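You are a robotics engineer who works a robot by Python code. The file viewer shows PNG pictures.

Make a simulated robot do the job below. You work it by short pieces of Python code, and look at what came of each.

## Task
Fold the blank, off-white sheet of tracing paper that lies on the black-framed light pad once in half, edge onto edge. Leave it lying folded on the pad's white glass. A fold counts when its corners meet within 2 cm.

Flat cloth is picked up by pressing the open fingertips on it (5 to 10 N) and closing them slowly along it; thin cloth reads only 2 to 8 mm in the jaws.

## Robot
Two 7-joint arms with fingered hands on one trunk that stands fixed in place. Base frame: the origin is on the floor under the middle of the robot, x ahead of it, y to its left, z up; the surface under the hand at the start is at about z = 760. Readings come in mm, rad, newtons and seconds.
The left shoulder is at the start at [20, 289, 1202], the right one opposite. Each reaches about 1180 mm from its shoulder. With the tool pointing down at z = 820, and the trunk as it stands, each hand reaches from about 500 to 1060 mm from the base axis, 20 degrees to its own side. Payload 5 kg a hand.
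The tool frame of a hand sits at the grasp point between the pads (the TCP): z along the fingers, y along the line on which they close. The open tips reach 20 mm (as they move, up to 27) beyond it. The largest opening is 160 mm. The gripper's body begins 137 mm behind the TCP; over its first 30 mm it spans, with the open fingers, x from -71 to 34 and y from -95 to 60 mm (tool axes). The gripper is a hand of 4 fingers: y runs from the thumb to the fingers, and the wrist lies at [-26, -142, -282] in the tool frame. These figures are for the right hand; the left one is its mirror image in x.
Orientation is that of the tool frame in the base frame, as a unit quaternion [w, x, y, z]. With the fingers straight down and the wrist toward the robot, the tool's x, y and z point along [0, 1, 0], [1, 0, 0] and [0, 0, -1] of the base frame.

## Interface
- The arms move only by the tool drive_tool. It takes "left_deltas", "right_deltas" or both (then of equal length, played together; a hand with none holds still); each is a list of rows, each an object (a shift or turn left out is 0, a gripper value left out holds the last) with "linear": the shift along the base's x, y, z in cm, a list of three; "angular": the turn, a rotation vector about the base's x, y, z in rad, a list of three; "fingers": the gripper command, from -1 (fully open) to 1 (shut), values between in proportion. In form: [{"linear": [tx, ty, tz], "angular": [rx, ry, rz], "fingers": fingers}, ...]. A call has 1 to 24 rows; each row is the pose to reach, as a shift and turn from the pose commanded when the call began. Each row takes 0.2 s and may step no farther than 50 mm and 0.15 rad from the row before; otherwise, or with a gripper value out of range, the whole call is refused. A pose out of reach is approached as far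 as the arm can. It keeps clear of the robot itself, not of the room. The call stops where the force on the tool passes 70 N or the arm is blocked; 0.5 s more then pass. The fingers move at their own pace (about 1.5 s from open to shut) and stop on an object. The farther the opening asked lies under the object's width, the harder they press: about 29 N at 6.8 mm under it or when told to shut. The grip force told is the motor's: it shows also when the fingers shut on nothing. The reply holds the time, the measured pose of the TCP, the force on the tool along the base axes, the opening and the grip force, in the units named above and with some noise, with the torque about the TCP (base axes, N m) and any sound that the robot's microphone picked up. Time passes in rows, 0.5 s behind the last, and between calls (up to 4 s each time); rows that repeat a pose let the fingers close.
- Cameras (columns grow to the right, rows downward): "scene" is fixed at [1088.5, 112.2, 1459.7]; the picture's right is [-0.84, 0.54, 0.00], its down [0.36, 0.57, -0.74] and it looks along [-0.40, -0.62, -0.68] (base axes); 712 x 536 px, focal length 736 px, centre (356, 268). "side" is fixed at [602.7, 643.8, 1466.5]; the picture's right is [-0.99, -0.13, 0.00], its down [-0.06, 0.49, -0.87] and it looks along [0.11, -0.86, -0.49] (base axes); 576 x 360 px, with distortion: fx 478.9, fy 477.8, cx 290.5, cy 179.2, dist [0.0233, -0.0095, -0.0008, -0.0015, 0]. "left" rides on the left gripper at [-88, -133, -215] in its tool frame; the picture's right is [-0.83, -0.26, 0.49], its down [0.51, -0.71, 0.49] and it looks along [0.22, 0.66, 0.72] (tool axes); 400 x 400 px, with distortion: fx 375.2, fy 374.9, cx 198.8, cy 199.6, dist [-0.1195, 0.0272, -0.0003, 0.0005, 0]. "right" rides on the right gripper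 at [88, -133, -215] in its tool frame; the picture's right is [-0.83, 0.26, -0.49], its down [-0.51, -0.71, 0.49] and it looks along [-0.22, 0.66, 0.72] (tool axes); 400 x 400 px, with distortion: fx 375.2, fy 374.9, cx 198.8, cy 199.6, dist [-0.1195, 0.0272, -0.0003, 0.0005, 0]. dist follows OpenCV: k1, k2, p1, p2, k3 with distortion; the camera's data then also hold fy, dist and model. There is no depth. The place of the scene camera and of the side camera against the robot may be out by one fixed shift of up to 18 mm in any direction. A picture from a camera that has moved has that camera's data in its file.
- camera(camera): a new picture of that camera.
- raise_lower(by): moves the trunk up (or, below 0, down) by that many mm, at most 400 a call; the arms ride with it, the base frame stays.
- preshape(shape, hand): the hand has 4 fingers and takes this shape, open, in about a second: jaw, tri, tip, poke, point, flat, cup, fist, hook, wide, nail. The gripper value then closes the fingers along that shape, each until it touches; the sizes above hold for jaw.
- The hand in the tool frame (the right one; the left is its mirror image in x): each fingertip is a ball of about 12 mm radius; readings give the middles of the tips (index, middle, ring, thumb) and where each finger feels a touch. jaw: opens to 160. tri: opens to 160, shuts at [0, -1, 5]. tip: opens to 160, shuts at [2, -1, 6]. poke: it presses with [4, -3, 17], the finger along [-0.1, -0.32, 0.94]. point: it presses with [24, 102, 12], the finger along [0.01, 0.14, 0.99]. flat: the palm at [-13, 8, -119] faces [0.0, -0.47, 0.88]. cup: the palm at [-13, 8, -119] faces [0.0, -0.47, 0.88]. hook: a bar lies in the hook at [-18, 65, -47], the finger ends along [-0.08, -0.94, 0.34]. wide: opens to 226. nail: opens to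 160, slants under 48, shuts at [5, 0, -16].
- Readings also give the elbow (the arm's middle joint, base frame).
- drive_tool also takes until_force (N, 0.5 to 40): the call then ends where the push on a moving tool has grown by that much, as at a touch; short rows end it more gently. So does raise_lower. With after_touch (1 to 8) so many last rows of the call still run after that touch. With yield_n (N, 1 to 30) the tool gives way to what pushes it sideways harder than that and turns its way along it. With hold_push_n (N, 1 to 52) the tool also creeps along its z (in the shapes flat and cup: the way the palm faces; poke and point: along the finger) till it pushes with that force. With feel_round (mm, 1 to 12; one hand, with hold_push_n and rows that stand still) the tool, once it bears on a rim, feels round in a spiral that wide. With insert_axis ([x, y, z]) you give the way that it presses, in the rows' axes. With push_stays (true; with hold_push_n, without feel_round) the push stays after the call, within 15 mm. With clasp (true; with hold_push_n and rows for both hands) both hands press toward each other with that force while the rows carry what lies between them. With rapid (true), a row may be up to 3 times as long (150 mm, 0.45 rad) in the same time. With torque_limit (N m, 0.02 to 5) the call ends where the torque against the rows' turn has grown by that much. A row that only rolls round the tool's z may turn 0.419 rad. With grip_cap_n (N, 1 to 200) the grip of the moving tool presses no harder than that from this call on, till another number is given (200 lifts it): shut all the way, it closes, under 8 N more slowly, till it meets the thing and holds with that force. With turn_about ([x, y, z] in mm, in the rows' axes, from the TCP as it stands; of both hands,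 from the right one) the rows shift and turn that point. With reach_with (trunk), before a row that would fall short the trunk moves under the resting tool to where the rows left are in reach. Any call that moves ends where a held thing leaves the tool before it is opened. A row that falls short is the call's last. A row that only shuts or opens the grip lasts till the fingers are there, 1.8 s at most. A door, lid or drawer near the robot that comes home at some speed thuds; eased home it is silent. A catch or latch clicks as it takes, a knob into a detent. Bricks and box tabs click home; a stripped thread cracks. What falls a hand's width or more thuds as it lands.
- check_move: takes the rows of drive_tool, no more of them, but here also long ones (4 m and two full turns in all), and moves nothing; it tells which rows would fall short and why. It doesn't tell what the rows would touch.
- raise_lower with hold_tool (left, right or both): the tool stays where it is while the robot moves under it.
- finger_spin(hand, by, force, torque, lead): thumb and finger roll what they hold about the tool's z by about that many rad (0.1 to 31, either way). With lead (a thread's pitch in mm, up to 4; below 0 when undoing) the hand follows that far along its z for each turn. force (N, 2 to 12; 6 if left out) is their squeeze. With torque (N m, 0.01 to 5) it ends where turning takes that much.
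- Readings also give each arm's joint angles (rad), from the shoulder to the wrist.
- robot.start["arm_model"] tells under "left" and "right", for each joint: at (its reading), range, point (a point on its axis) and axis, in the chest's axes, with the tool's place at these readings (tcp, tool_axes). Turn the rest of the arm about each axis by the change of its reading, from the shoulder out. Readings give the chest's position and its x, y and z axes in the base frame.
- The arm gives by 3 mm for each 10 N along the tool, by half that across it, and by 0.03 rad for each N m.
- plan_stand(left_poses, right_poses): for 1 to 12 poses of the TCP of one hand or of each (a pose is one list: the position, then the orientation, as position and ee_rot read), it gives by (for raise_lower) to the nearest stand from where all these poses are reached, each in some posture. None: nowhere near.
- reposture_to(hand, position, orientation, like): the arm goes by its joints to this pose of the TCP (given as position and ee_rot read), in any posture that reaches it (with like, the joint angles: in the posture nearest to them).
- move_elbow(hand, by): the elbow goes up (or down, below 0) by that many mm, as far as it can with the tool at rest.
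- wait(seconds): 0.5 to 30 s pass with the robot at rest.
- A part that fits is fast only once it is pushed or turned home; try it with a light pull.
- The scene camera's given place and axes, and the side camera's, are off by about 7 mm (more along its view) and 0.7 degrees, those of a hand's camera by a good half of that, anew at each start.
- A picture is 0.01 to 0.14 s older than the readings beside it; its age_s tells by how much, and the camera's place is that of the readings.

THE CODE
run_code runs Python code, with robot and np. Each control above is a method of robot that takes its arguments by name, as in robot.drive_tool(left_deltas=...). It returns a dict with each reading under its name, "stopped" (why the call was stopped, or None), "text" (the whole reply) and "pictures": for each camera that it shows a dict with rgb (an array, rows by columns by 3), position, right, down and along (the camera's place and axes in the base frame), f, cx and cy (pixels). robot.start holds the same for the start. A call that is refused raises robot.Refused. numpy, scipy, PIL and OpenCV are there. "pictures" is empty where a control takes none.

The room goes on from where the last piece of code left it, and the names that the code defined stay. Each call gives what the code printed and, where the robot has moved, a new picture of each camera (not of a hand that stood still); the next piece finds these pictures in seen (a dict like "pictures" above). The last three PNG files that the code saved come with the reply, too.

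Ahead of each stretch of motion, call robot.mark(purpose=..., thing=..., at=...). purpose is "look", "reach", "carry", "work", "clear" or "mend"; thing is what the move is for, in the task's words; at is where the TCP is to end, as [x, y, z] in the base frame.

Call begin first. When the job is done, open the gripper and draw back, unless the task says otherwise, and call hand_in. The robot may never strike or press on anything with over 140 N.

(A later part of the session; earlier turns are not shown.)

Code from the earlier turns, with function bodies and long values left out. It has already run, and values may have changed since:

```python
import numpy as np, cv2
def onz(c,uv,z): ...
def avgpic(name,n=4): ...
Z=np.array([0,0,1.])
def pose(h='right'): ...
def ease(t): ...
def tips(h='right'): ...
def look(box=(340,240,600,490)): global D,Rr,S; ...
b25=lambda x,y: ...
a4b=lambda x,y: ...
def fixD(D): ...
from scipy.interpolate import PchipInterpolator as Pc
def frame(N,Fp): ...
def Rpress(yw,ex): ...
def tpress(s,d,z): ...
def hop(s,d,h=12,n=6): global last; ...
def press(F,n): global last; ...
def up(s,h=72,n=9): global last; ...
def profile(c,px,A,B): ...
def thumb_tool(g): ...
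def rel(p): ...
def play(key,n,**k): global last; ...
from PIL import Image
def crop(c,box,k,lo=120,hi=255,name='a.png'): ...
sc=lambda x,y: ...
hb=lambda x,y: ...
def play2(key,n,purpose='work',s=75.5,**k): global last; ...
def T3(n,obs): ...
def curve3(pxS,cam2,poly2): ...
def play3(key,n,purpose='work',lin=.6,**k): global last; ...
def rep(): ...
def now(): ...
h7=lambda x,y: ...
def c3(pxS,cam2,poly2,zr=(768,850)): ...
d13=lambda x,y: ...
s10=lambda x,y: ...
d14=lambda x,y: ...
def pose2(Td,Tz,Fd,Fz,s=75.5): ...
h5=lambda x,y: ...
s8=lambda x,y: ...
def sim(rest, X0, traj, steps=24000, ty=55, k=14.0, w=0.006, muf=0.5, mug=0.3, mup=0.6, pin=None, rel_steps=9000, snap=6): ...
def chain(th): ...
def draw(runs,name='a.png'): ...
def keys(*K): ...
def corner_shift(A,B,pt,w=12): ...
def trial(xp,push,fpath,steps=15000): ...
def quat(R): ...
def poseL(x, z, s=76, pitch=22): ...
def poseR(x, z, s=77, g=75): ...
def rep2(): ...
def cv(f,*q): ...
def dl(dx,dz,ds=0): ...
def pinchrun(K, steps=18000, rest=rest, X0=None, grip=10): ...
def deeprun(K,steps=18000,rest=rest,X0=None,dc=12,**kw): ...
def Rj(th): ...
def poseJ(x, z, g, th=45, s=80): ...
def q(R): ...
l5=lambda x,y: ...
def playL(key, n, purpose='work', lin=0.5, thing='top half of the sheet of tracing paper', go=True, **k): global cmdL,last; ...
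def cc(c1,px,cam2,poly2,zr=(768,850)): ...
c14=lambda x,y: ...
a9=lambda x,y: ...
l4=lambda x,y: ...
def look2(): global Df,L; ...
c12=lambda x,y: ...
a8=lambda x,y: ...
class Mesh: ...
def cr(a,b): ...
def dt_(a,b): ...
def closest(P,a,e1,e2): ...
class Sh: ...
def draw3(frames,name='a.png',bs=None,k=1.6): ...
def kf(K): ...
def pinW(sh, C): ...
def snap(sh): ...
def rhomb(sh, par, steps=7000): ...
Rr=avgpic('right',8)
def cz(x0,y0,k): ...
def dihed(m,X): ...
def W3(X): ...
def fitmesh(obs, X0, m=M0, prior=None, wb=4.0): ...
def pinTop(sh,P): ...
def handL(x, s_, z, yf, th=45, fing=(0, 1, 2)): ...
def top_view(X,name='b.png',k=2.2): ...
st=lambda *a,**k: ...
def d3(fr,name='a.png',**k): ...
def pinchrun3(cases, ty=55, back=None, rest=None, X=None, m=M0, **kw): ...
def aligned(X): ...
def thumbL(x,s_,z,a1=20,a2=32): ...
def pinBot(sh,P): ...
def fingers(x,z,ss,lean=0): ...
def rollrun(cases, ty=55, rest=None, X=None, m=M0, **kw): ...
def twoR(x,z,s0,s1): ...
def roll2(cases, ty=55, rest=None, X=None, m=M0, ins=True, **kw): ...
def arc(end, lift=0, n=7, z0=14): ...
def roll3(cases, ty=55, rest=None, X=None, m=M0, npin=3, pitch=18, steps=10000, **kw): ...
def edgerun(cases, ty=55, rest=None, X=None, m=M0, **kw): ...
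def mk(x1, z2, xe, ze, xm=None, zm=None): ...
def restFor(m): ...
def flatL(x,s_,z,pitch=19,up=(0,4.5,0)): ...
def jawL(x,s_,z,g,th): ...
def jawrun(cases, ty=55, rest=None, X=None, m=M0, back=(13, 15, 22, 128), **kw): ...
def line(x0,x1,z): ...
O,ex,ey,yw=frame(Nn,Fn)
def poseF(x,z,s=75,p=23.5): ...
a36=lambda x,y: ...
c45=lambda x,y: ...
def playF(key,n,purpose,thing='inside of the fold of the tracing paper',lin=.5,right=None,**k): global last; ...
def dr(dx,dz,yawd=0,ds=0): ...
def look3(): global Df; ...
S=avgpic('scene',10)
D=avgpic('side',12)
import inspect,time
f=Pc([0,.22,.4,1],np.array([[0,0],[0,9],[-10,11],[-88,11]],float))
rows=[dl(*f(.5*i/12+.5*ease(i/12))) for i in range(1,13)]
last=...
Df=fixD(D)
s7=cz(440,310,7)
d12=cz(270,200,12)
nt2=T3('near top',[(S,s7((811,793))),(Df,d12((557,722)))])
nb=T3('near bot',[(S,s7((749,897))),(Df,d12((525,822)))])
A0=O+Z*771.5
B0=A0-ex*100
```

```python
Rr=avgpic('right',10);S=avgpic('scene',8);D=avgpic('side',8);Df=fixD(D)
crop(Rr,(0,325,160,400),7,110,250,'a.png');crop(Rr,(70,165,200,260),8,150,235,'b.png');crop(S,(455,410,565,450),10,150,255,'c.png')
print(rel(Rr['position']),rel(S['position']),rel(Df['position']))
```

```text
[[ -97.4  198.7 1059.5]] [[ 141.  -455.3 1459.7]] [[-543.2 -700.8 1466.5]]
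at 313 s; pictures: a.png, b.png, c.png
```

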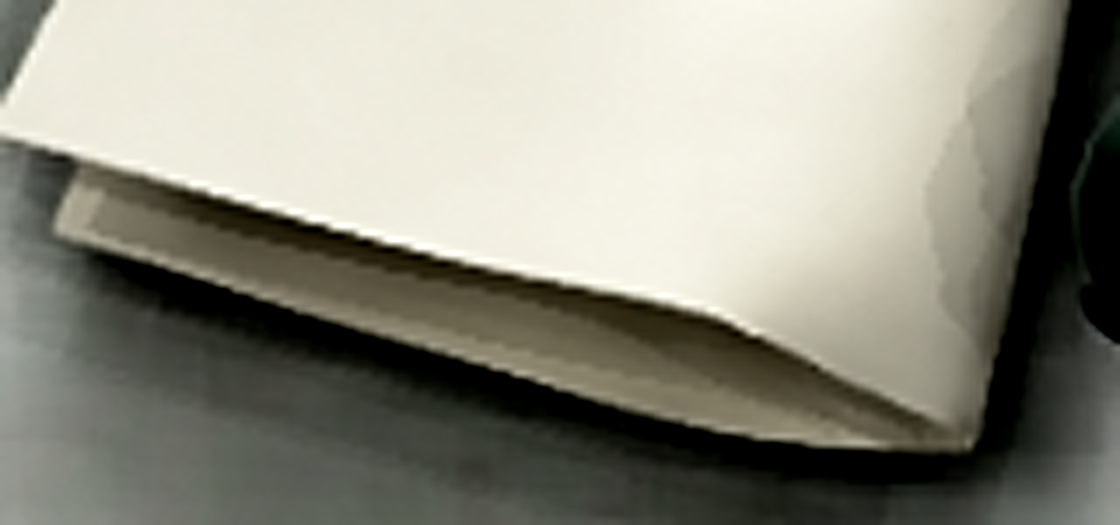

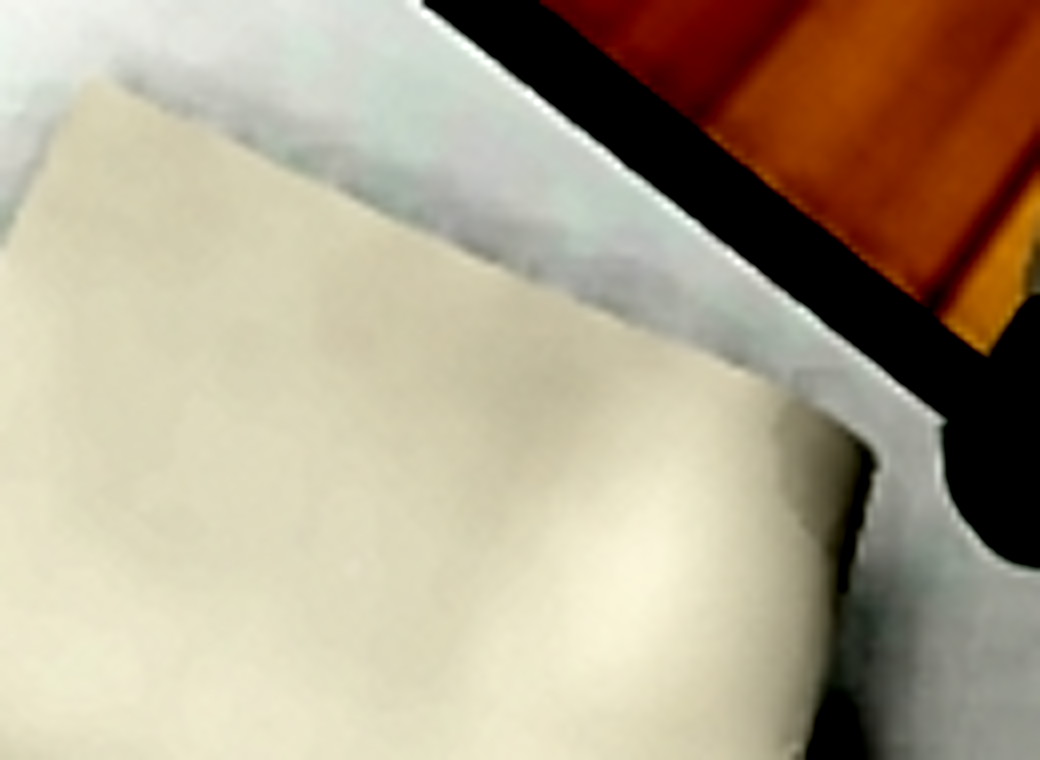

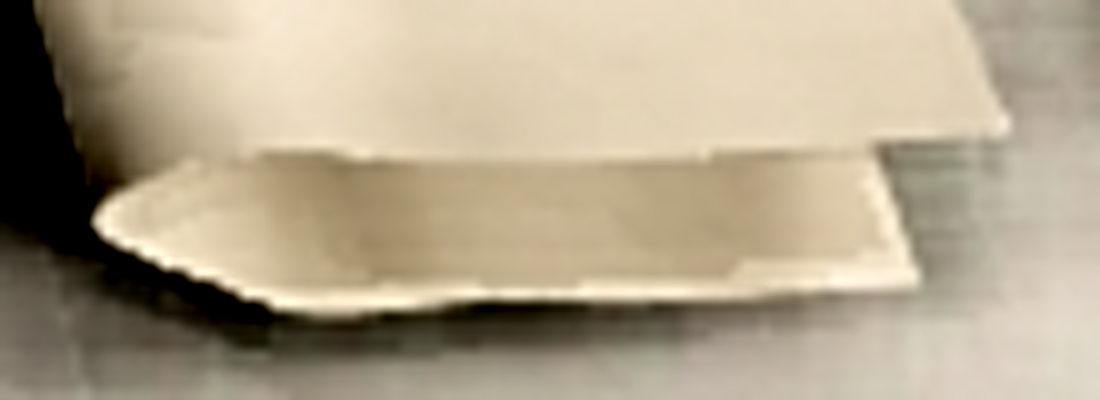

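```python
r7=cz(0,325,7);r8=cz(70,165,8);s10=cz(455,410,10)
bot=[(55,236),(200,283),(400,345),(600,403),(700,428),(750,438),(850,448),(972,450)]
top=[(940,425),(830,370),(715,316),(600,292),(450,262),(300,218),(150,175),(0,131)]
print(np.array([rel(onz(Rr,r7(q),772.5))[0] for q in bot]).round(1))
A=onz(Rr,r7(bot[0]),772.5);B=onz(Rr,r7(bot[3]),772.5)
for dd in (-1,0,1):
    P=profile(Rr,[r7(q) for q in bot+top],A,B+ey*dd);print(dd,P.round(1).tolist(),np.linalg.norm(np.diff(P,axis=0),axis=1).cumsum().round(0))
ns=T3('near spine',[(S,s10((92,218))),(Df,d12((128,545))),(Rr,r8((878,465)))])
ns=T3('near spine',[(S,s10((92,218))),(Df,d12((128,545)))])
ns=T3('near spine',[(S,s10((92,218))),(Rr,r8((878,465)))])
sp=[r8((878,465)),r8((850,590)),r8((800,755)),b25(400,700),b25(380,810),r7((1030,200)),r7((972,450))]
for z in (785,790,795):print(z,np.array([rel(onz(Rr,q,z))[0][:2] for q in sp]).round(1).tolist())
```

```text
[[-94.6 150.3 772.5]
 [-80.2 150.2 772.5]
 [-59.9 149.8 772.5]
 [-38.9 149.3 772.5]
 [-28.2 148.7 772.5]
 [-22.9 148.2 772.5]
 [-12.2 146.3 772.5]
 [  0.9 142.9 772.5]]
-1 [[0.0, 772.5], [14.5, 770.4], [35.3, 767.9], [57.0, 766.4], [67.6, 767.5], [72.6, 769.4], [80.7, 778.5], [88.2, 794.1], [81.7, 802.1], [66.5, 813.6], [52.8, 822.7], [43.2, 819.4], [31.0, 814.1], [17.7, 814.0], [4.8, 813.1], [-7.9, 812.1]] [ 15.  36.  57.  68.  73.  86. 103. 113. 132. 149. 159. 172. 185. 198.
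 211.]
0 [[0.0, 772.5], [14.4, 772.0], [34.8, 771.7], [55.7, 772.5], [65.9, 774.7], [70.6, 777.0], [78.2, 786.7], [85.3, 802.5], [79.2, 809.7], [64.8, 819.6], [51.7, 827.3], [42.5, 823.2], [30.6, 816.9], [17.5, 815.6], [4.8, 813.5], [-7.9, 811.4]] [ 14.  35.  56.  66.  71.  84. 101. 111. 128. 143. 153. 167. 180. 193.
 206.]
1 [[0.0, 772.5], [14.3, 773.5], [34.3, 775.4], [54.5, 778.3], [64.2, 781.5], [68.7, 784.2], [75.9, 794.4], [82.6, 810.4], [76.8, 816.9], [63.2, 825.2], [50.7, 831.6], [41.8, 826.8], [30.2, 819.6], [17.4, 817.2], [4.7, 813.9], [-8.0, 810.7]] [ 14.  34.  55.  65.  70.  83. 100. 109. 125. 139. 149. 163. 176. 189.
 202.]
near spine [ -7.3   1.9 794.2] [1.5 0.2 1.3]
near spine [ -8.3   0.3 795.7] [0. 0.]
near spine [ -7.4   2.  794.1] [1.4 1.4]
785 [[-3.0, -4.3], [-2.7, 13.5], [-3.8, 36.0], [-7.9, 58.3], [-5.4, 96.4], [-3.6, 119.3], [-3.4, 145.4]]
790 [[-4.7, -0.6], [-4.4, 16.9], [-5.5, 39.0], [-9.5, 60.8], [-7.0, 98.2], [-5.3, 120.7], [-5.1, 146.3]]
795 [[-6.4, 3.1], [-6.1, 20.2], [-7.2, 42.0], [-11.1, 63.4], [-8.7, 100.1], [-7.0, 122.2], [-6.8, 147.3]]
at 313 s; pictures: none, as the robot has not moved
```

```python
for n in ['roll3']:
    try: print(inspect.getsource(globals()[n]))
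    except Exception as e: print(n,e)
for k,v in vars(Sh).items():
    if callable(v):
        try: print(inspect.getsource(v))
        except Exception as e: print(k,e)
import shutil;print(shutil.which('gcc'),shutil.which('cc'))
try:
    import numba;print('numba')
except Exception as e:print(e)
try:
    import mujoco;print('mujoco')
except Exception as e:print(e)
```

```text
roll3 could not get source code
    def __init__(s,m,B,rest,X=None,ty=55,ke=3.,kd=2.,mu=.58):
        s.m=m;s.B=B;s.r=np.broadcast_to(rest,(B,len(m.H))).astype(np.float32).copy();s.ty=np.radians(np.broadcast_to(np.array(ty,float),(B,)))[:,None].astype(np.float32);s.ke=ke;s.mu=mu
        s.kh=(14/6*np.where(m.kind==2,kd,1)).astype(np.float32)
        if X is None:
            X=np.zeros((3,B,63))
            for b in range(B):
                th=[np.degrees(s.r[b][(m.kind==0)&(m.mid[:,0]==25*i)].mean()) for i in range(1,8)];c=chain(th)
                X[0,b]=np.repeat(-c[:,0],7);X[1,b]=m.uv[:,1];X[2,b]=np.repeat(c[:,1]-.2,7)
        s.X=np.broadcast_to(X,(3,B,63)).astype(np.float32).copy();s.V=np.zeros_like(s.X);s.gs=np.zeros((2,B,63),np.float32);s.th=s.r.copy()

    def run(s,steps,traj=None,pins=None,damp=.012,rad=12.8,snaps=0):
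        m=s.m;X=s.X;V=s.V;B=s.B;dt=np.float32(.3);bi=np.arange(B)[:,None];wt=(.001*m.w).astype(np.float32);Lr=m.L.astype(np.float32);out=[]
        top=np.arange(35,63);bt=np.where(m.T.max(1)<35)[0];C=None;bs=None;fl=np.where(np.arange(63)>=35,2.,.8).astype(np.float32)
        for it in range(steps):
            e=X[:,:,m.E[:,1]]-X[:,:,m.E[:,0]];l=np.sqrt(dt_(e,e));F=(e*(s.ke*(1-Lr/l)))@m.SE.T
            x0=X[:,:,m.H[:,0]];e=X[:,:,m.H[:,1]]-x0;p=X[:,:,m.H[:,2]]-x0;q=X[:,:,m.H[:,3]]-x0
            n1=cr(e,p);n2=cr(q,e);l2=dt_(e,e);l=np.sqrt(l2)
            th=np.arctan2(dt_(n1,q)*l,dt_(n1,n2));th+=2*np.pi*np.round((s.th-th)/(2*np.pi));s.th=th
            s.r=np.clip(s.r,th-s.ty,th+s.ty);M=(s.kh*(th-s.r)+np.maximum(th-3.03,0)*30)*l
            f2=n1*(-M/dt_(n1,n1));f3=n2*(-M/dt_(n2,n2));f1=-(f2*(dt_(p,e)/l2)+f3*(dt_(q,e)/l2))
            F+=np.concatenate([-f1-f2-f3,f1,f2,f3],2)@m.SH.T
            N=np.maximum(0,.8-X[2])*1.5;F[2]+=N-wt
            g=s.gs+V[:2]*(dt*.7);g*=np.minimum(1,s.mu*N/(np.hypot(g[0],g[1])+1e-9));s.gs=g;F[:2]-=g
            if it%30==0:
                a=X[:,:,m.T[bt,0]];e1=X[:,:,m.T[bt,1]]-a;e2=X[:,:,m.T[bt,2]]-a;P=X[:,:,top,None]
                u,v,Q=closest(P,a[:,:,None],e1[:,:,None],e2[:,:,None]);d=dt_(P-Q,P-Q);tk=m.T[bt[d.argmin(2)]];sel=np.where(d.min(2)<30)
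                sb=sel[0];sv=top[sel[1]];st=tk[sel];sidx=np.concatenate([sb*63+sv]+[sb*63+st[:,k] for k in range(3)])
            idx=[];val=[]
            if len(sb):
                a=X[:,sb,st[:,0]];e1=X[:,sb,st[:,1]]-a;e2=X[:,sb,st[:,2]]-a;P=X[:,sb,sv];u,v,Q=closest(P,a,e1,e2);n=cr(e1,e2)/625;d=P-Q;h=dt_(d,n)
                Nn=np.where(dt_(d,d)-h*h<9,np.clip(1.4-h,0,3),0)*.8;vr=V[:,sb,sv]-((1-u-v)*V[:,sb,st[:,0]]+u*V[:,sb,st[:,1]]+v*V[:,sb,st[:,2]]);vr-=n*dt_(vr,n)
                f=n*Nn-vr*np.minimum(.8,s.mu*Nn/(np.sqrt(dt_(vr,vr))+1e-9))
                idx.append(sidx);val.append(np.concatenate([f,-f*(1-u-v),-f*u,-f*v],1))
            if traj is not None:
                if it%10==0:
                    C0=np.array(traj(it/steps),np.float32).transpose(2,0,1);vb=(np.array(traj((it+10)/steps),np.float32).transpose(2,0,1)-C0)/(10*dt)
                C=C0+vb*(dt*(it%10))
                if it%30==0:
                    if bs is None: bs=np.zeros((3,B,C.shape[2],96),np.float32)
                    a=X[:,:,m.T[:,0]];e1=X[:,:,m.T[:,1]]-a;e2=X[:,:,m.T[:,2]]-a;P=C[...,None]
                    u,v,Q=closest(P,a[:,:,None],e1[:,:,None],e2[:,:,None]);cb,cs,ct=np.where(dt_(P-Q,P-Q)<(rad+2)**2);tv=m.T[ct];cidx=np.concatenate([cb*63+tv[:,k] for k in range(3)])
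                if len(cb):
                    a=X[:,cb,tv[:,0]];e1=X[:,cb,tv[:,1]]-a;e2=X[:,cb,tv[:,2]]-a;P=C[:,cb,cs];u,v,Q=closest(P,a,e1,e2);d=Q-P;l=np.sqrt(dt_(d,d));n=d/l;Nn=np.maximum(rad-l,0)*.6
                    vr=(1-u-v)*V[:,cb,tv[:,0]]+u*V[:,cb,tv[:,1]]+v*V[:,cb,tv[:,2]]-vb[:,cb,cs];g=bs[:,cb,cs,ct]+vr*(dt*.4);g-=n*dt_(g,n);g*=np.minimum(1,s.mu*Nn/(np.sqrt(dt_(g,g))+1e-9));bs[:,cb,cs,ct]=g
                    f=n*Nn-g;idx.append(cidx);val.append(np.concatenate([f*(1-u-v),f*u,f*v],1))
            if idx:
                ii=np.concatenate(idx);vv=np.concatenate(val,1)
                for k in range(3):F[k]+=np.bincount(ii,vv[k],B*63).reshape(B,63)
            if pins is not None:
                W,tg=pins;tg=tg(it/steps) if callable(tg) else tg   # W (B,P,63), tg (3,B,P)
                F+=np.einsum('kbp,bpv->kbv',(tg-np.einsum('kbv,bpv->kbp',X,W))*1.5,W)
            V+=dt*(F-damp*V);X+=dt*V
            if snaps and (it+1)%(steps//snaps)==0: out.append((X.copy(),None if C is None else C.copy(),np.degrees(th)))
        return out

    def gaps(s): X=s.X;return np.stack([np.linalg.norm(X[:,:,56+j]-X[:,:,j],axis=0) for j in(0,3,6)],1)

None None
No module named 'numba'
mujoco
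at 313 s; pictures: none, as the robot has not moved
```

```python
L2=200/12
def shape2(th):
    # th: 11 hinge angles (deg) from bottom free edge to top free edge
    a=np.radians(np.r_[0,np.cumsum(th)]);P=np.vstack([[0,0],np.cumsum(L2*np.stack([np.cos(a),np.sin(a)],1),0)]);P[:,0]-=100;P[:,1]+=.5;return P
W2=np.full(13,.004);W2[[0,-1]]=.002
def rest2(th,k=21.):
    P=shape2(th);r=np.radians(np.array(th,float))
    for i in range(4,12):
        M=(W2[i+1:]*(P[i,0]-P[i+1:,0])).sum();r[i-1]-=M/k
    return r
def sim2(P0,r0,traj,steps,tf=55,tr=55,k=21.,mu=.6,rad=13.,damp=.01,snaps=8):
    X=np.array(P0,float).copy();B=len(X);V=np.zeros_like(X);r=np.array(r0,float).copy();dt=.25
    tf=np.radians(np.broadcast_to(tf,(B,)))[:,None];tr=np.radians(np.broadcast_to(tr,(B,)))[:,None]
    gs=np.zeros((B,13));bs=None;thp=r.copy();out=[];bi=np.arange(B)[:,None];ls=np.zeros((B,6))
    for it in range(steps):
        e=X[:,1:]-X[:,:-1];l=np.hypot(e[...,0],e[...,1]);t=e/l[...,None];n=np.stack([-t[...,1],t[...,0]],-1);F=np.zeros_like(X)
        f=t*(4*(l-L2))[...,None];F[:,:-1]+=f;F[:,1:]-=f
        a=np.arctan2(t[...,1],t[...,0]);th=np.diff(a,axis=1);th+=2*np.pi*np.round((thp-th)/(2*np.pi));thp=th
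        r=np.where(th-r>tf,th-tf,r);r=np.where(r-th>tr,th+tr,r)
        M=k*(th-r)+np.maximum(th-3.07,0)*60;Ms=np.zeros((B,12));Ms[:,:-1]+=M;Ms[:,1:]-=M
        f=n*(Ms/l)[...,None];F[:,1:]+=f;F[:,:-1]-=f
        N=np.maximum(0,.5-X[...,1])*4;F[...,1]+=N-W2;gs=np.clip(gs+V[...,0]*dt*1.5,-mu*N,mu*N);F[...,0]-=gs
        # top nodes on bottom segments
        Pt=X[:,7:];d=Pt[:,:,None]-X[:,None,:6];u=np.clip((d*t[:,None,:6]).sum(-1)/l[:,None,:6],0,1);dd=d-u[...,None]*e[:,None,:6];j=(dd**2).sum(-1).argmin(2)
        u=np.take_along_axis(u,j[...,None],2)[...,0];nn=n[bi,j];tt=t[bi,j];dv=Pt-X[bi,j]-u[...,None]*e[bi,j];h=(dv*nn).sum(-1);Nn=np.where(np.abs((dv*tt).sum(-1))<4,np.clip(1.-h,0,4),0)*1.5
        vr=((V[:,7:]-V[bi,j]*(1-u)[...,None]-V[bi,j+1]*u[...,None])*tt).sum(-1);ls=np.clip(ls+vr*dt*.7,-mu*Nn,mu*Nn);f=nn*Nn[...,None]-tt*ls[...,None]
        F[:,7:]+=f;np.add.at(F,(bi,j),-f*(1-u)[...,None]);np.add.at(F,(bi,j+1),-f*u[...,None])
        if it%10==0:C0=traj(it/steps);vb=(traj((it+10)/steps)-C0)/(10*dt)
        C=C0+vb*dt*(it%10)
        d=C[:,:,None]-X[:,None,:-1];u=np.clip((d*t[:,None]).sum(-1)/l[:,None],0,1);dv=u[...,None]*e[:,None]-d;ld=np.hypot(dv[...,0],dv[...,1]);nb=dv/ld[...,None];tb=np.stack([-nb[...,1],nb[...,0]],-1);Nb=np.maximum(rad-ld,0)*1.2
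        vr=((V[:,None,:-1]*(1-u)[...,None]+V[:,None,1:]*u[...,None]-vb[:,:,None])*tb).sum(-1)
        if bs is None:bs=np.zeros_like(Nb)
        bs=np.clip(bs+vr*dt*.7,-mu*Nb,mu*Nb);f=nb*Nb[...,None]-tb*bs[...,None];F[:,:-1]+=(f*(1-u)[...,None]).sum(1);F[:,1:]+=(f*u[...,None]).sum(1)
        V+=dt*(F-damp*V);X+=dt*V
        if (it+1)%(steps//snaps)==0:out.append((X.copy(),C.copy(),np.degrees(th),np.degrees(r)))
    return out
def draw2(out,idx,name='a.png',k=1.6):
    w,h=int(160*k),int(70*k);im=np.full((h*len(idx),w*len(out),3),255,np.uint8)
    for a,b in enumerate(idx):
        for c,(X,C,_,_) in enumerate(out):
            g=lambda p:(int((c*w+(p[0]+135)*k)*16),int((a*h+h-4-p[1]*k)*16))
            cv2.line(im,g((-135,0)),g((22,0)),(170,170,170),1,cv2.LINE_AA,4)
            for i in range(12):cv2.line(im,g(X[b,i]),g(X[b,i+1]),(200,0,0) if i>5 else (0,0,200),1,cv2.LINE_AA,4)
            for q in C[b]:
                if q[1]<55:cv2.circle(im,g(q),int(12.5*k*16),(0,140,0),1,cv2.LINE_AA,4)
    Image.fromarray(im).save(name)
thN=[0,0,0,33,8,97,45,7,-8,-2,0];thF=[0,0,0,25,15,112,2,32,-1,0,0]
for th in (thN,thF):print(shape2(th).round(0).tolist(),np.degrees(rest2(th)).round(0))
```

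```text
[[-100.0, 0.0], [-83.0, 0.0], [-67.0, 0.0], [-50.0, 0.0], [-33.0, 0.0], [-19.0, 10.0], [-7.0, 21.0], [-19.0, 32.0], [-36.0, 31.0], [-52.0, 28.0], [-69.0, 27.0], [-86.0, 27.0], [-102.0, 27.0]] [ 0.  0.  0. 32.  6. 94. 43.  6. -9. -2. -0.]
[[-100.0, 0.0], [-83.0, 0.0], [-67.0, 0.0], [-50.0, 0.0], [-33.0, 0.0], [-18.0, 8.0], [-5.0, 18.0], [-20.0, 26.0], [-35.0, 33.0], [-52.0, 32.0], [-68.0, 30.0], [-85.0, 29.0], [-102.0, 27.0]] [  0.   0.   0.  24.  13. 109.  -0.  31.  -2.  -0.  -0.]
at 313 s; pictures: none, as the robot has not moved
```

```python
import itertools
def runcases(cases,steps=16000,snaps=8,tf=55):
    P0=[shape2(c['th']) for c in cases];r0=[rest2(c['th']) for c in cases]
    ts=np.linspace(0,1,201);TR=np.zeros((201,len(cases),2,2))
    for b,c in enumerate(cases):
        for j,key in enumerate((c['R'],c['L'])):
            key=np.array(key,float)
            for d in (0,1):TR[:,b,j,d]=np.interp(ts,key[:,0],key[:,1+d])
    def traj(t):
        x=min(t,1)*200;i=min(int(x),199);return TR[i]+(TR[i+1]-TR[i])*(x-i)
    return sim2(P0,r0,traj,steps,tf=tf,tr=np.array([c['tr'] for c in cases]),snaps=snaps)
Ls={'none':[(0,-90,90),(1,-90,90)],
    'ceil':[(0,-88,42),(.12,-88,18),(.72,-88,18),(.85,-88,60),(1,-88,60)],
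    'pin':[(0,-88,42),(.12,-88,14.3),(.72,-88,14.3),(.85,-88,60),(1,-88,60)],
    'top':[(0,-42,48),(.12,-38,33),(.72,-38,33),(.85,-38,60),(1,-38,60)]}
cases=[]
for nm,th in (('N',thN),('F',thF)):
  for tr in (55,35):
    for ln in Ls:
      for x0,x1 in ((-6,-6),(-12,-6),(-12,-12),(-20,-8)):
        cases.append(dict(n=(nm,tr,ln,x0,x1),th=th,tr=tr,L=Ls[ln],R=[(0,x0,50),(.12,x0,46),(.5,x1,13.6),(.55,x1,13.6),(.72,x1,55),(1,x1,60)]))
t0=time.time();out=runcases(cases,20000,10);print(time.time()-t0)
X,_,th,r=out[-1]
for b,c in enumerate(cases):print(c['n'],'gap',(X[b,-1]-X[b,0]).round(0),'shift',round(X[b,0,0]+100),'Amax',out[4][2][b,5].round(0),(r[b]-np.degrees(rest2(c['th'])))[2:9].round(0))
draw2(out[::1][:7]+[out[-1]],[0,1,3,4,5,8,9,12,13,32,33,37,41,45],k=.95)
```

```text
11.002274990081787
('N', 55, 'none', -6, -6) gap [-2. 27.] shift -17 Amax 97.0 [0. 0. 0. 0. 0. 0. 0.]
('N', 55, 'none', -12, -6) gap [-2. 27.] shift -16 Amax 97.0 [0. 0. 0. 0. 0. 0. 0.]
('N', 55, 'none', -12, -12) gap [-2. 27.] shift -18 Amax 138.0 [0. 0. 0. 0. 0. 0. 0.]
('N', 55, 'none', -20, -8) gap [-0.  1.] shift 10 Amax 174.0 [ 0.  0.  0. 25.  0.  0.  0.]
('N', 55, 'ceil', -6, -6) gap [-2. 27.] shift -4 Amax 129.0 [0. 0. 0. 0. 0. 0. 0.]
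('N', 55, 'ceil', -12, -6) gap [-2. 27.] shift -2 Amax 143.0 [0. 0. 0. 0. 0. 0. 0.]
('N', 55, 'ceil', -12, -12) gap [-2. 24.] shift -5 Amax 151.0 [0. 0. 0. 2. 0. 0. 0.]
('N', 55, 'ceil', -20, -8) gap [-1.  1.] shift 0 Amax 166.0 [ 0.  0.  0. 17.  0.  0.  0.]
('N', 55, 'pin', -6, -6) gap [-2. 27.] shift -3 Amax 134.0 [0. 0. 0. 0. 0. 0. 0.]
('N', 55, 'pin', -12, -6) gap [-2. 27.] shift -2 Amax 146.0 [0. 0. 0. 0. 0. 0. 0.]
('N', 55, 'pin', -12, -12) gap [-2. 22.] shift -6 Amax 152.0 [0. 0. 0. 3. 0. 0. 0.]
('N', 55, 'pin', -20, -8) gap [-1.  1.] shift 0 Amax 166.0 [ 0.  0.  0. 17.  0.  0.  0.]
('N', 55, 'top', -6, -6) gap [-2. 27.] shift -11 Amax 136.0 [0. 0. 0. 0. 0. 0. 0.]
('N', 55, 'top', -12, -6) gap [-2. 27.] shift -10 Amax 138.0 [0. 0. 0. 0. 0. 0. 0.]
('N', 55, 'top', -12, -12) gap [-2. 16.] shift -14 Amax 155.0 [0. 0. 0. 6. 0. 0. 0.]
('N', 55, 'top', -20, -8) gap [-0.  1.] shift 10 Amax 174.0 [ 0.  0.  0. 25.  0.  0.  0.]
('N', 35, 'none', -6, -6) gap [-2. 27.] shift -17 Amax 97.0 [0. 0. 0. 0. 0. 0. 0.]
('N', 35, 'none', -12, -6) gap [-2. 27.] shift -16 Amax 97.0 [0. 0. 0. 0. 0. 0. 0.]
('N', 35, 'none', -12, -12) gap [-2. 27.] shift -18 Amax 138.0 [0. 0. 0. 0. 0. 0. 0.]
('N', 35, 'none', -20, -8) gap [-0.  1.] shift 10 Amax 174.0 [ 0.  0.  0. 25.  0.  0.  0.]
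('N', 35, 'ceil', -6, -6) gap [-2. 27.] shift -4 Amax 129.0 [0. 0. 0. 0. 0. 0. 0.]
('N', 35, 'ceil', -12, -6) gap [-2. 27.] shift -2 Amax 143.0 [0. 0. 0. 0. 0. 0. 0.]
('N', 35, 'ceil', -12, -12) gap [-2. 24.] shift -5 Amax 151.0 [0. 0. 0. 2. 0. 0. 0.]
('N', 35, 'ceil', -20, -8) gap [-1.  1.] shift 0 Amax 166.0 [ 0.  0.  0. 17.  0.  0.  0.]
('N', 35, 'pin', -6, -6) gap [-2. 27.] shift -3 Amax 134.0 [0. 0. 0. 0. 0. 0. 0.]
('N', 35, 'pin', -12, -6) gap [-2. 27.] shift -2 Amax 146.0 [0. 0. 0. 0. 0. 0. 0.]
('N', 35, 'pin', -12, -12) gap [-2. 22.] shift -6 Amax 152.0 [0. 0. 0. 3. 0. 0. 0.]
('N', 35, 'pin', -20, -8) gap [-1.  1.] shift 0 Amax 166.0 [ 0.  0.  0. 17.  0.  0.  0.]
('N', 35, 'top', -6, -6) gap [-2. 27.] shift -11 Amax 136.0 [0. 0. 0. 0. 0. 0. 0.]
('N', 35, 'top', -12, -6) gap [-2. 27.] shift -10 Amax 138.0 [0. 0. 0. 0. 0. 0. 0.]
('N', 35, 'top', -12, -12) gap [-2. 16.] shift -14 Amax 155.0 [0. 0. 0. 6. 0. 0. 0.]
('N', 35, 'top', -20, -8) gap [-0.  1.] shift 10 Amax 174.0 [ 0.  0.  0. 25.  0.  0.  0.]
('F', 55, 'none', -6, -6) gap [-2. 27.] shift -9 Amax 141.0 [0. 0. 0. 0. 0. 0. 0.]
('F', 55, 'none', -12, -6) gap [-2. 27.] shift -7 Amax 149.0 [0. 0. 0. 0. 0. 0. 0.]
('F', 55, 'none', -12, -12) gap [-2. 27.] shift -7 Amax 161.0 [0. 0. 0. 0. 0. 0. 0.]
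('F', 55, 'none', -20, -8) gap [-2. 20.] shift -2 Amax 168.0 [0. 0. 0. 4. 0. 0. 0.]
('F', 55, 'ceil', -6, -6) gap [-2. 27.] shift -1 Amax 148.0 [0. 0. 0. 0. 0. 0. 0.]
('F', 55, 'ceil', -12, -6) gap [-2. 27.] shift 1 Amax 156.0 [0. 0. 0. 0. 0. 0. 0.]
('F', 55, 'ceil', -12, -12) gap [-2. 25.] shift -1 Amax 165.0 [0. 0. 0. 1. 0. 0. 0.]
('F', 55, 'ceil', -20, -8) gap [-2. 20.] shift 3 Amax 168.0 [0. 0. 0. 4. 0. 0. 0.]
('F', 55, 'pin', -6, -6) gap [-2. 27.] shift 0 Amax 158.0 [0. 0. 0. 0. 0. 0. 0.]
('F', 55, 'pin', -12, -6) gap [-2. 27.] shift 0 Amax 162.0 [0. 0. 0. 0. 0. 0. 0.]
('F', 55, 'pin', -12, -12) gap [-2. 16.] shift 0 Amax 170.0 [0. 0. 0. 7. 0. 0. 0.]
('F', 55, 'pin', -20, -8) gap [-2. 20.] shift 2 Amax 168.0 [0. 0. 0. 4. 0. 0. 0.]
('F', 55, 'top', -6, -6) gap [-2. 27.] shift -1 Amax 161.0 [0. 0. 0. 0. 0. 0. 0.]
('F', 55, 'top', -12, -6) gap [-2. 27.] shift -1 Amax 163.0 [0. 0. 0. 0. 0. 0. 0.]
('F', 55, 'top', -12, -12) gap [-2. 10.] shift -1 Amax 174.0 [ 0.  0.  0. 10.  0.  0.  0.]
('F', 55, 'top', -20, -8) gap [-2. 19.] shift -1 Amax 168.0 [0. 0. 0. 4. 0. 0. 0.]
('F', 35, 'none', -6, -6) gap [-2. 27.] shift -9 Amax 141.0 [0. 0. 0. 0. 0. 0. 0.]
('F', 35, 'none', -12, -6) gap [-2. 27.] shift -7 Amax 149.0 [0. 0. 0. 0. 0. 0. 0.]
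('F', 35, 'none', -12, -12) gap [-2. 27.] shift -7 Amax 161.0 [0. 0. 0. 0. 0. 0. 0.]
('F', 35, 'none', -20, -8) gap [-2. 20.] shift -2 Amax 168.0 [0. 0. 0. 4. 0. 0. 0.]
('F', 35, 'ceil', -6, -6) gap [-2. 27.] shift -1 Amax 148.0 [0. 0. 0. 0. 0. 0. 0.]
('F', 35, 'ceil', -12, -6) gap [-2. 27.] shift 1 Amax 156.0 [0. 0. 0. 0. 0. 0. 0.]
('F', 35, 'ceil', -12, -12) gap [-2. 25.] shift -1 Amax 165.0 [0. 0. 0. 1. 0. 0. 0.]
('F', 35, 'ceil', -20, -8) gap [-2. 20.] shift 3 Amax 168.0 [0. 0. 0. 4. 0. 0. 0.]
('F', 35, 'pin', -6, -6) gap [-2. 27.] shift 0 Amax 158.0 [0. 0. 0. 0. 0. 0. 0.]
('F', 35, 'pin', -12, -6) gap [-2. 27.] shift 0 Amax 162.0 [0. 0. 0. 0. 0. 0. 0.]
('F', 35, 'pin', -12, -12) gap [-2. 16.] shift 0 Amax 170.0 [0. 0. 0. 7. 0. 0. 0.]
('F', 35, 'pin', -20, -8) gap [-2. 20.] shift 2 Amax 168.0 [0. 0. 0. 4. 0. 0. 0.]
('F', 35, 'top', -6, -6) gap [-2. 27.] shift -1 Amax 161.0 [0. 0. 0. 0. 0. 0. 0.]
('F', 35, 'top', -12, -6) gap [-2. 27.] shift -1 Amax 163.0 [0. 0. 0. 0. 0. 0. 0.]
('F', 35, 'top', -12, -12) gap [-2. 10.] shift -1 Amax 174.0 [ 0.  0.  0. 10.  0.  0.  0.]
('F', 35, 'top', -20, -8) gap [-2. 19.] shift -1 Amax 168.0 [0. 0. 0. 4. 0. 0. 0.]
at 313 s; pictures: a.png
```

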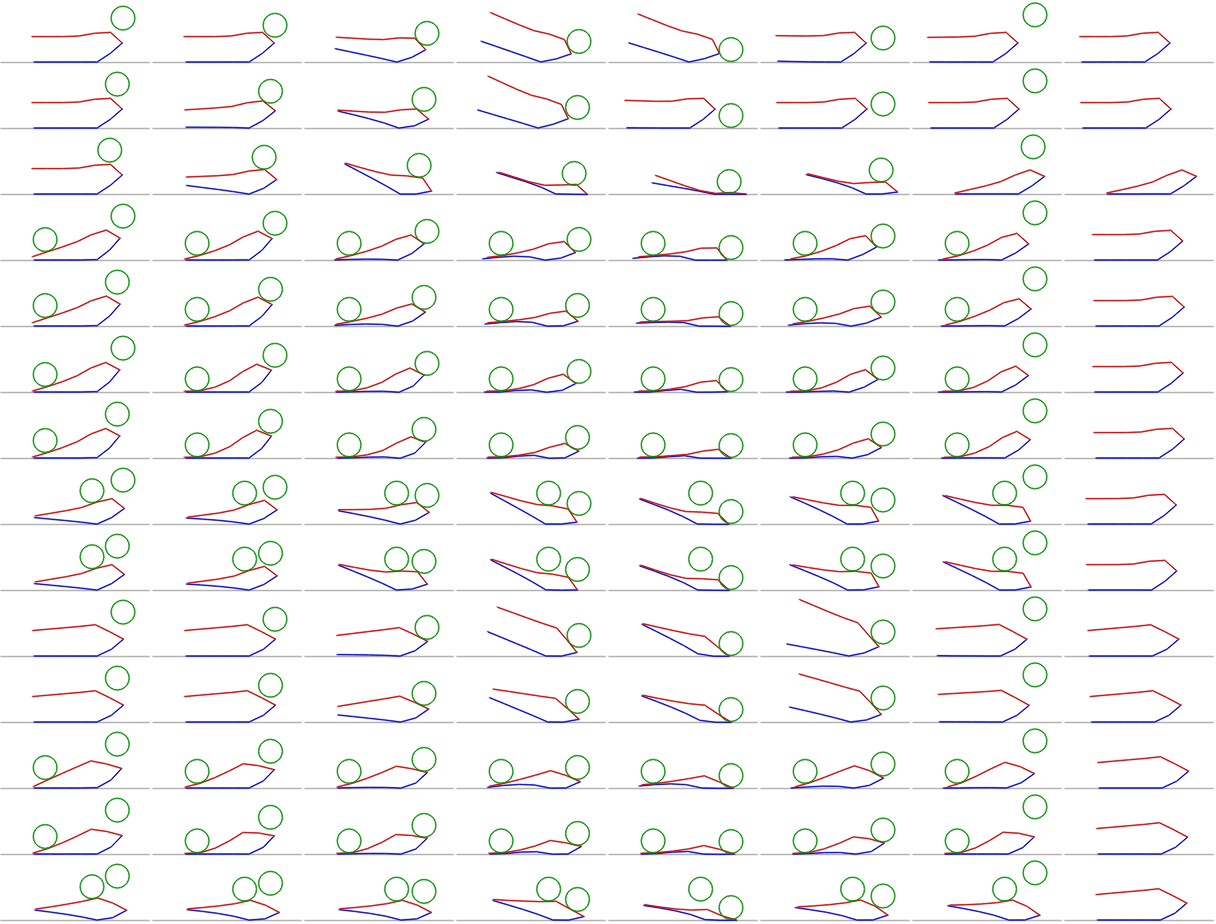

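```python
print(rel(tips('right')).round(1),last['right_finger_gap'])
def Lk(x,z): return [(0,x,46),(.12,x,z),(.72,x,z),(.85,x,60),(1,x,60)]
Ls={'c88':Lk(-88,17),'c70':Lk(-70,17),'c55':Lk(-55,18),'p85':Lk(-85,12),'p70':Lk(-70,12)}
thM=[0,0,0,35,12,98,25,14,-4,0,0];print(shape2(thM).round(0).tolist())
cases=[]
for nm,th in (('N',thN),('M',thM),('F',thF)):
    for ln in Ls:
      for x0,x1 in ((-9,-9),(-16,-9),(-21,-9),(-21,-12)):
        cases.append(dict(n=(nm,ln,x0,x1),th=th,tr=30,L=Ls[ln],R=[(0,x0,54),(.12,x0,48),(.5,x1,12),(.55,x1,12),(.72,x1,55),(1,x1,60)]))
out=runcases(cases,20000,10)
X,_,th,r=out[-1]
for b,c in enumerate(cases):print(b,c['n'],'gap',(X[b,-1]-X[b,0]).round(0),'shift',round(X[b,0,0]+100),'inside',round(out[4][0][b,6,0]-out[4][1][b,0,0]),'Amax',out[4][2][b,5].round(0),(r[b]-np.degrees(rest2(c['th'])))[1:10].round(0))
draw2(out[::1][:7]+[out[-1]],[20,21,22,24,25,26,28,29,32,33,34,36,37],k=.95)
```

```text
[[ -3.4  21.7 840.7]
 [ 26.2  25.  839.4]
 [ 54.7  27.5 845.6]
 [ -4.6 127.  842.1]] 80.4
[[-100.0, 0.0], [-83.0, 0.0], [-67.0, 0.0], [-50.0, 0.0], [-33.0, 0.0], [-20.0, 10.0], [-8.0, 22.0], [-22.0, 32.0], [-38.0, 35.0], [-55.0, 34.0], [-72.0, 34.0], [-88.0, 34.0], [-105.0, 34.0]]
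0 ('N', 'c88', -9, -9) gap [-2. 27.] shift -5 inside -2 Amax 143.0 [0. 0. 0. 0. 0. 0. 0. 0. 0.]
1 ('N', 'c88', -16, -9) gap [-2.  6.] shift -4 inside 4 Amax 161.0 [ 0.  0.  0.  0. 12.  0.  0.  0.  0.]
2 ('N', 'c88', -21, -9) gap [-1.  1.] shift -1 inside 9 Amax 173.0 [ 0.  0.  0.  0. 24. -3.  0.  0.  0.]
3 ('N', 'c88', -21, -12) gap [-2.  1.] shift -2 inside 10 Amax 176.0 [ 0.  0.  0.  0. 27. -9.  0.  0.  0.]
4 ('N', 'c70', -9, -9) gap [-2. 27.] shift -3 inside -1 Amax 143.0 [0. 0. 0. 0. 0. 0. 0. 0. 0.]
5 ('N', 'c70', -16, -9) gap [-2. 11.] shift -1 inside 3 Amax 158.0 [0. 0. 0. 0. 9. 0. 0. 0. 0.]
6 ('N', 'c70', -21, -9) gap [-1.  1.] shift -2 inside 7 Amax 170.0 [ 0.  0.  0.  0. 21.  0.  0.  0.  0.]
7 ('N', 'c70', -21, -12) gap [-1.  1.] shift -2 inside 9 Amax 174.0 [ 0.  0.  0.  0. 25. -4.  0.  0.  0.]
8 ('N', 'c55', -9, -9) gap [-2. 23.] shift -1 inside 1 Amax 151.0 [0. 0. 0. 0. 2. 0. 0. 0. 0.]
9 ('N', 'c55', -16, -9) gap [-1.  3.] shift 1 inside 5 Amax 163.0 [ 0.  0.  0.  0. 14.  0.  0.  0.  0.]
10 ('N', 'c55', -21, -9) gap [-1.  1.] shift 1 inside 8 Amax 170.0 [ 0.  0.  0.  0. 22. -0.  0.  0.  0.]
11 ('N', 'c55', -21, -12) gap [-2.  1.] shift 1 inside 10 Amax 175.0 [ 0.  0.  0.  0. 26. -7.  0.  0.  0.]
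12 ('N', 'p85', -9, -9) gap [-1.  1.] shift 0 inside 6 Amax 167.0 [ 0.  0.  0.  0. 18.  0.  0.  0.  0.]
13 ('N', 'p85', -16, -9) gap [-1.  1.] shift 0 inside 7 Amax 169.0 [ 0.  0.  0.  0. 20.  0.  0.  0.  0.]
14 ('N', 'p85', -21, -9) gap [-1.  1.] shift 0 inside 8 Amax 171.0 [ 0.  0.  0.  0. 22.  0.  0.  0.  0.]
15 ('N', 'p85', -21, -12) gap [-2.  1.] shift 0 inside 10 Amax 176.0 [ 0.  0.  0.  0. 27. -8.  0.  0.  0.]
16 ('N', 'p70', -9, -9) gap [-0.  1.] shift 0 inside 7 Amax 169.0 [ 0.  0. -1.  0. 20.  0.  0.  0.  0.]
17 ('N', 'p70', -16, -9) gap [-0.  1.] shift 0 inside 7 Amax 169.0 [ 0.  0. -1.  0. 21.  0.  0.  0.  0.]
18 ('N', 'p70', -21, -9) gap [-0.  1.] shift 0 inside 8 Amax 171.0 [ 0.  0. -1.  0. 22.  0.  0.  0.  0.]
19 ('N', 'p70', -21, -12) gap [-1.  1.] shift 0 inside 11 Amax 176.0 [ 0.  0. -1.  0. 27. -8.  0.  0.  0.]
20 ('M', 'c88', -9, -9) gap [-5. 33.] shift 0 inside 0 Amax 149.0 [0. 0. 0. 0. 0. 0. 0. 0. 0.]
21 ('M', 'c88', -16, -9) gap [-6. 23.] shift 0 inside 2 Amax 156.0 [0. 0. 0. 0. 6. 0. 0. 0. 0.]
22 ('M', 'c88', -21, -9) gap [-5.  7.] shift 1 inside 5 Amax 165.0 [ 0.  0.  0.  0. 15.  0.  0.  0.  0.]
23 ('M', 'c88', -21, -12) gap [-2. 22.] shift -41 inside 7 Amax 171.0 [ 0.  0.  0.  0. 21.  0.  0.  0. -4.]
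24 ('M', 'c70', -9, -9) gap [-3.  6.] shift 2 inside 11 Amax 176.0 [  0.   0.   0.   0.  27.   0.   0.   0. -22.]
25 ('M', 'c70', -16, -9) gap [-3.  6.] shift 9 inside 18 Amax 178.0 [  0.   0.  -2.   0.  28.   0.   0.   0. -22.]
26 ('M', 'c70', -21, -9) gap [-3.  6.] shift 10 inside 19 Amax 178.0 [  0.   0.  -2.   0.  28.   0.   0.   0. -22.]
27 ('M', 'c70', -21, -12) gap [-3.  6.] shift 11 inside 23 Amax 177.0 [  0.   0.  -1.   0.  27.   0.   0.   0. -22.]
28 ('M', 'c55', -9, -9) gap [-3.  1.] shift 20 inside 25 Amax 175.0 [ 0.  0.  0.  0. 25.  0.  0. -0. -0.]
29 ('M', 'c55', -16, -9) gap [-3.  1.] shift 20 inside 26 Amax 174.0 [ 0.  0.  0.  0. 24.  0.  0. -0. -0.]
30 ('M', 'c55', -21, -9) gap [-3.  1.] shift 22 inside 26 Amax 171.0 [ 0.  0.  0.  0. 22.  0.  0. -0. -0.]
31 ('M', 'c55', -21, -12) gap [-4.  1.] shift 21 inside 29 Amax 170.0 [ 0.  0.  0.  0. 20.  0.  0. -0. -0.]
32 ('M', 'p85', -9, -9) gap [ 2. 35.] shift -41 inside 6 Amax 170.0 [ -2. -20.   0.   0.  20.   0.   0.   0. -24.]
33 ('M', 'p85', -16, -9) gap [-3. 11.] shift -13 inside 6 Amax 170.0 [-17.  -3.   0.   0.  20.   0.   0.   0.   0.]
34 ('M', 'p85', -21, -9) gap [-3.  1.] shift -18 inside 7 Amax 171.0 [ 0.  0.  0.  0. 22.  0.  0.  0.  0.]
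35 ('M', 'p85', -21, -12) gap [-3.  1.] shift 4 inside 10 Amax 175.0 [ 0.  0.  0.  0. 25.  0.  0.  0.  0.]
36 ('M', 'p70', -9, -9) gap [-3.  1.] shift 0 inside 7 Amax 172.0 [ 0.  0. -1.  0. 22.  0.  0.  0.  0.]
37 ('M', 'p70', -16, -9) gap [-3.  1.] shift 3 inside 7 Amax 172.0 [ 0.  0. -1.  0. 22.  0.  0.  0.  0.]
38 ('M', 'p70', -21, -9) gap [-3.  1.] shift 5 inside 7 Amax 173.0 [ 0.  0. -1.  0. 23.  0.  0.  0.  0.]
39 ('M', 'p70', -21, -12) gap [-3.  1.] shift 3 inside 10 Amax 176.0 [ 0.  0. -2.  0. 26.  0.  0.  0.  0.]
40 ('F', 'c88', -9, -9) gap [-2. 27.] shift -1 inside 4 Amax 164.0 [0. 0. 0. 0. 0. 0. 0. 0. 0.]
41 ('F', 'c88', -16, -9) gap [-2. 17.] shift 0 inside 6 Amax 170.0 [0. 0. 0. 0. 6. 0. 0. 0. 0.]
42 ('F', 'c88', -21, -9) gap [-2.  8.] shift 2 inside 9 Amax 175.0 [ 0.  0.  0.  0. 11.  0.  0.  0.  0.]
43 ('F', 'c88', -21, -12) gap [-1.  4.] shift 0 inside 11 Amax 177.0 [ 0.  0.  0.  0. 13.  0.  0.  0.  0.]
44 ('F', 'c70', -9, -9) gap [-2. 21.] shift 1 inside 5 Amax 167.0 [0. 0. 0. 0. 3. 0. 0. 0. 0.]
45 ('F', 'c70', -16, -9) gap [-2. 14.] shift 2 inside 7 Amax 171.0 [0. 0. 0. 0. 7. 0. 0. 0. 0.]
46 ('F', 'c70', -21, -9) gap [-2. 10.] shift 3 inside 9 Amax 174.0 [ 0.  0.  0.  0. 10.  0.  0.  0.  0.]
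47 ('F', 'c70', -21, -12) gap [-1.  5.] shift 2 inside 11 Amax 177.0 [ 0.  0.  0.  0. 13.  0.  0.  0.  0.]
48 ('F', 'c55', -9, -9) gap [-2. 16.] shift 2 inside 6 Amax 170.0 [0. 0. 0. 0. 6. 0. 0. 0. 0.]
49 ('F', 'c55', -16, -9) gap [-2. 12.] shift 3 inside 8 Amax 172.0 [0. 0. 0. 0. 9. 0. 0. 0. 0.]
50 ('F', 'c55', -21, -9) gap [-2.  8.] shift 4 inside 9 Amax 175.0 [ 0.  0.  0.  0. 11.  0.  0.  0.  0.]
51 ('F', 'c55', -21, -12) gap [-1.  4.] shift 3 inside 12 Amax 177.0 [ 0.  0.  0.  0. 13.  0.  0.  0.  0.]
52 ('F', 'p85', -9, -9) gap [-2. 12.] shift 0 inside 7 Amax 173.0 [0. 0. 0. 0. 9. 0. 0. 0. 0.]
53 ('F', 'p85', -16, -9) gap [-2. 10.] shift 0 inside 8 Amax 174.0 [ 0.  0.  0.  0. 10.  0.  0.  0.  0.]
54 ('F', 'p85', -21, -9) gap [-2.  8.] shift 0 inside 8 Amax 175.0 [ 0.  0.  0.  0. 11.  0.  0.  0.  0.]
55 ('F', 'p85', -21, -12) gap [-1.  4.] shift 0 inside 11 Amax 177.0 [ 0.  0.  0.  0. 13.  0.  0.  0.  0.]
56 ('F', 'p70', -9, -9) gap [-2. 10.] shift 0 inside 7 Amax 174.0 [ 0.  0.  0.  0. 10.  0.  0.  0.  0.]
57 ('F', 'p70', -16, -9) gap [-2.  9.] shift 0 inside 8 Amax 174.0 [ 0.  0.  0.  0. 10.  0.  0.  0.  0.]
58 ('F', 'p70', -21, -9) gap [-1.  8.] shift 0 inside 8 Amax 175.0 [ 0.  0.  0.  0. 11.  0.  0.  0.  0.]
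59 ('F', 'p70', -21, -12) gap [-1.  5.] shift 0 inside 11 Amax 177.0 [ 0.  0.  0.  0. 13.  0.  0.  0.  0.]
at 313 s; pictures: a.png
```

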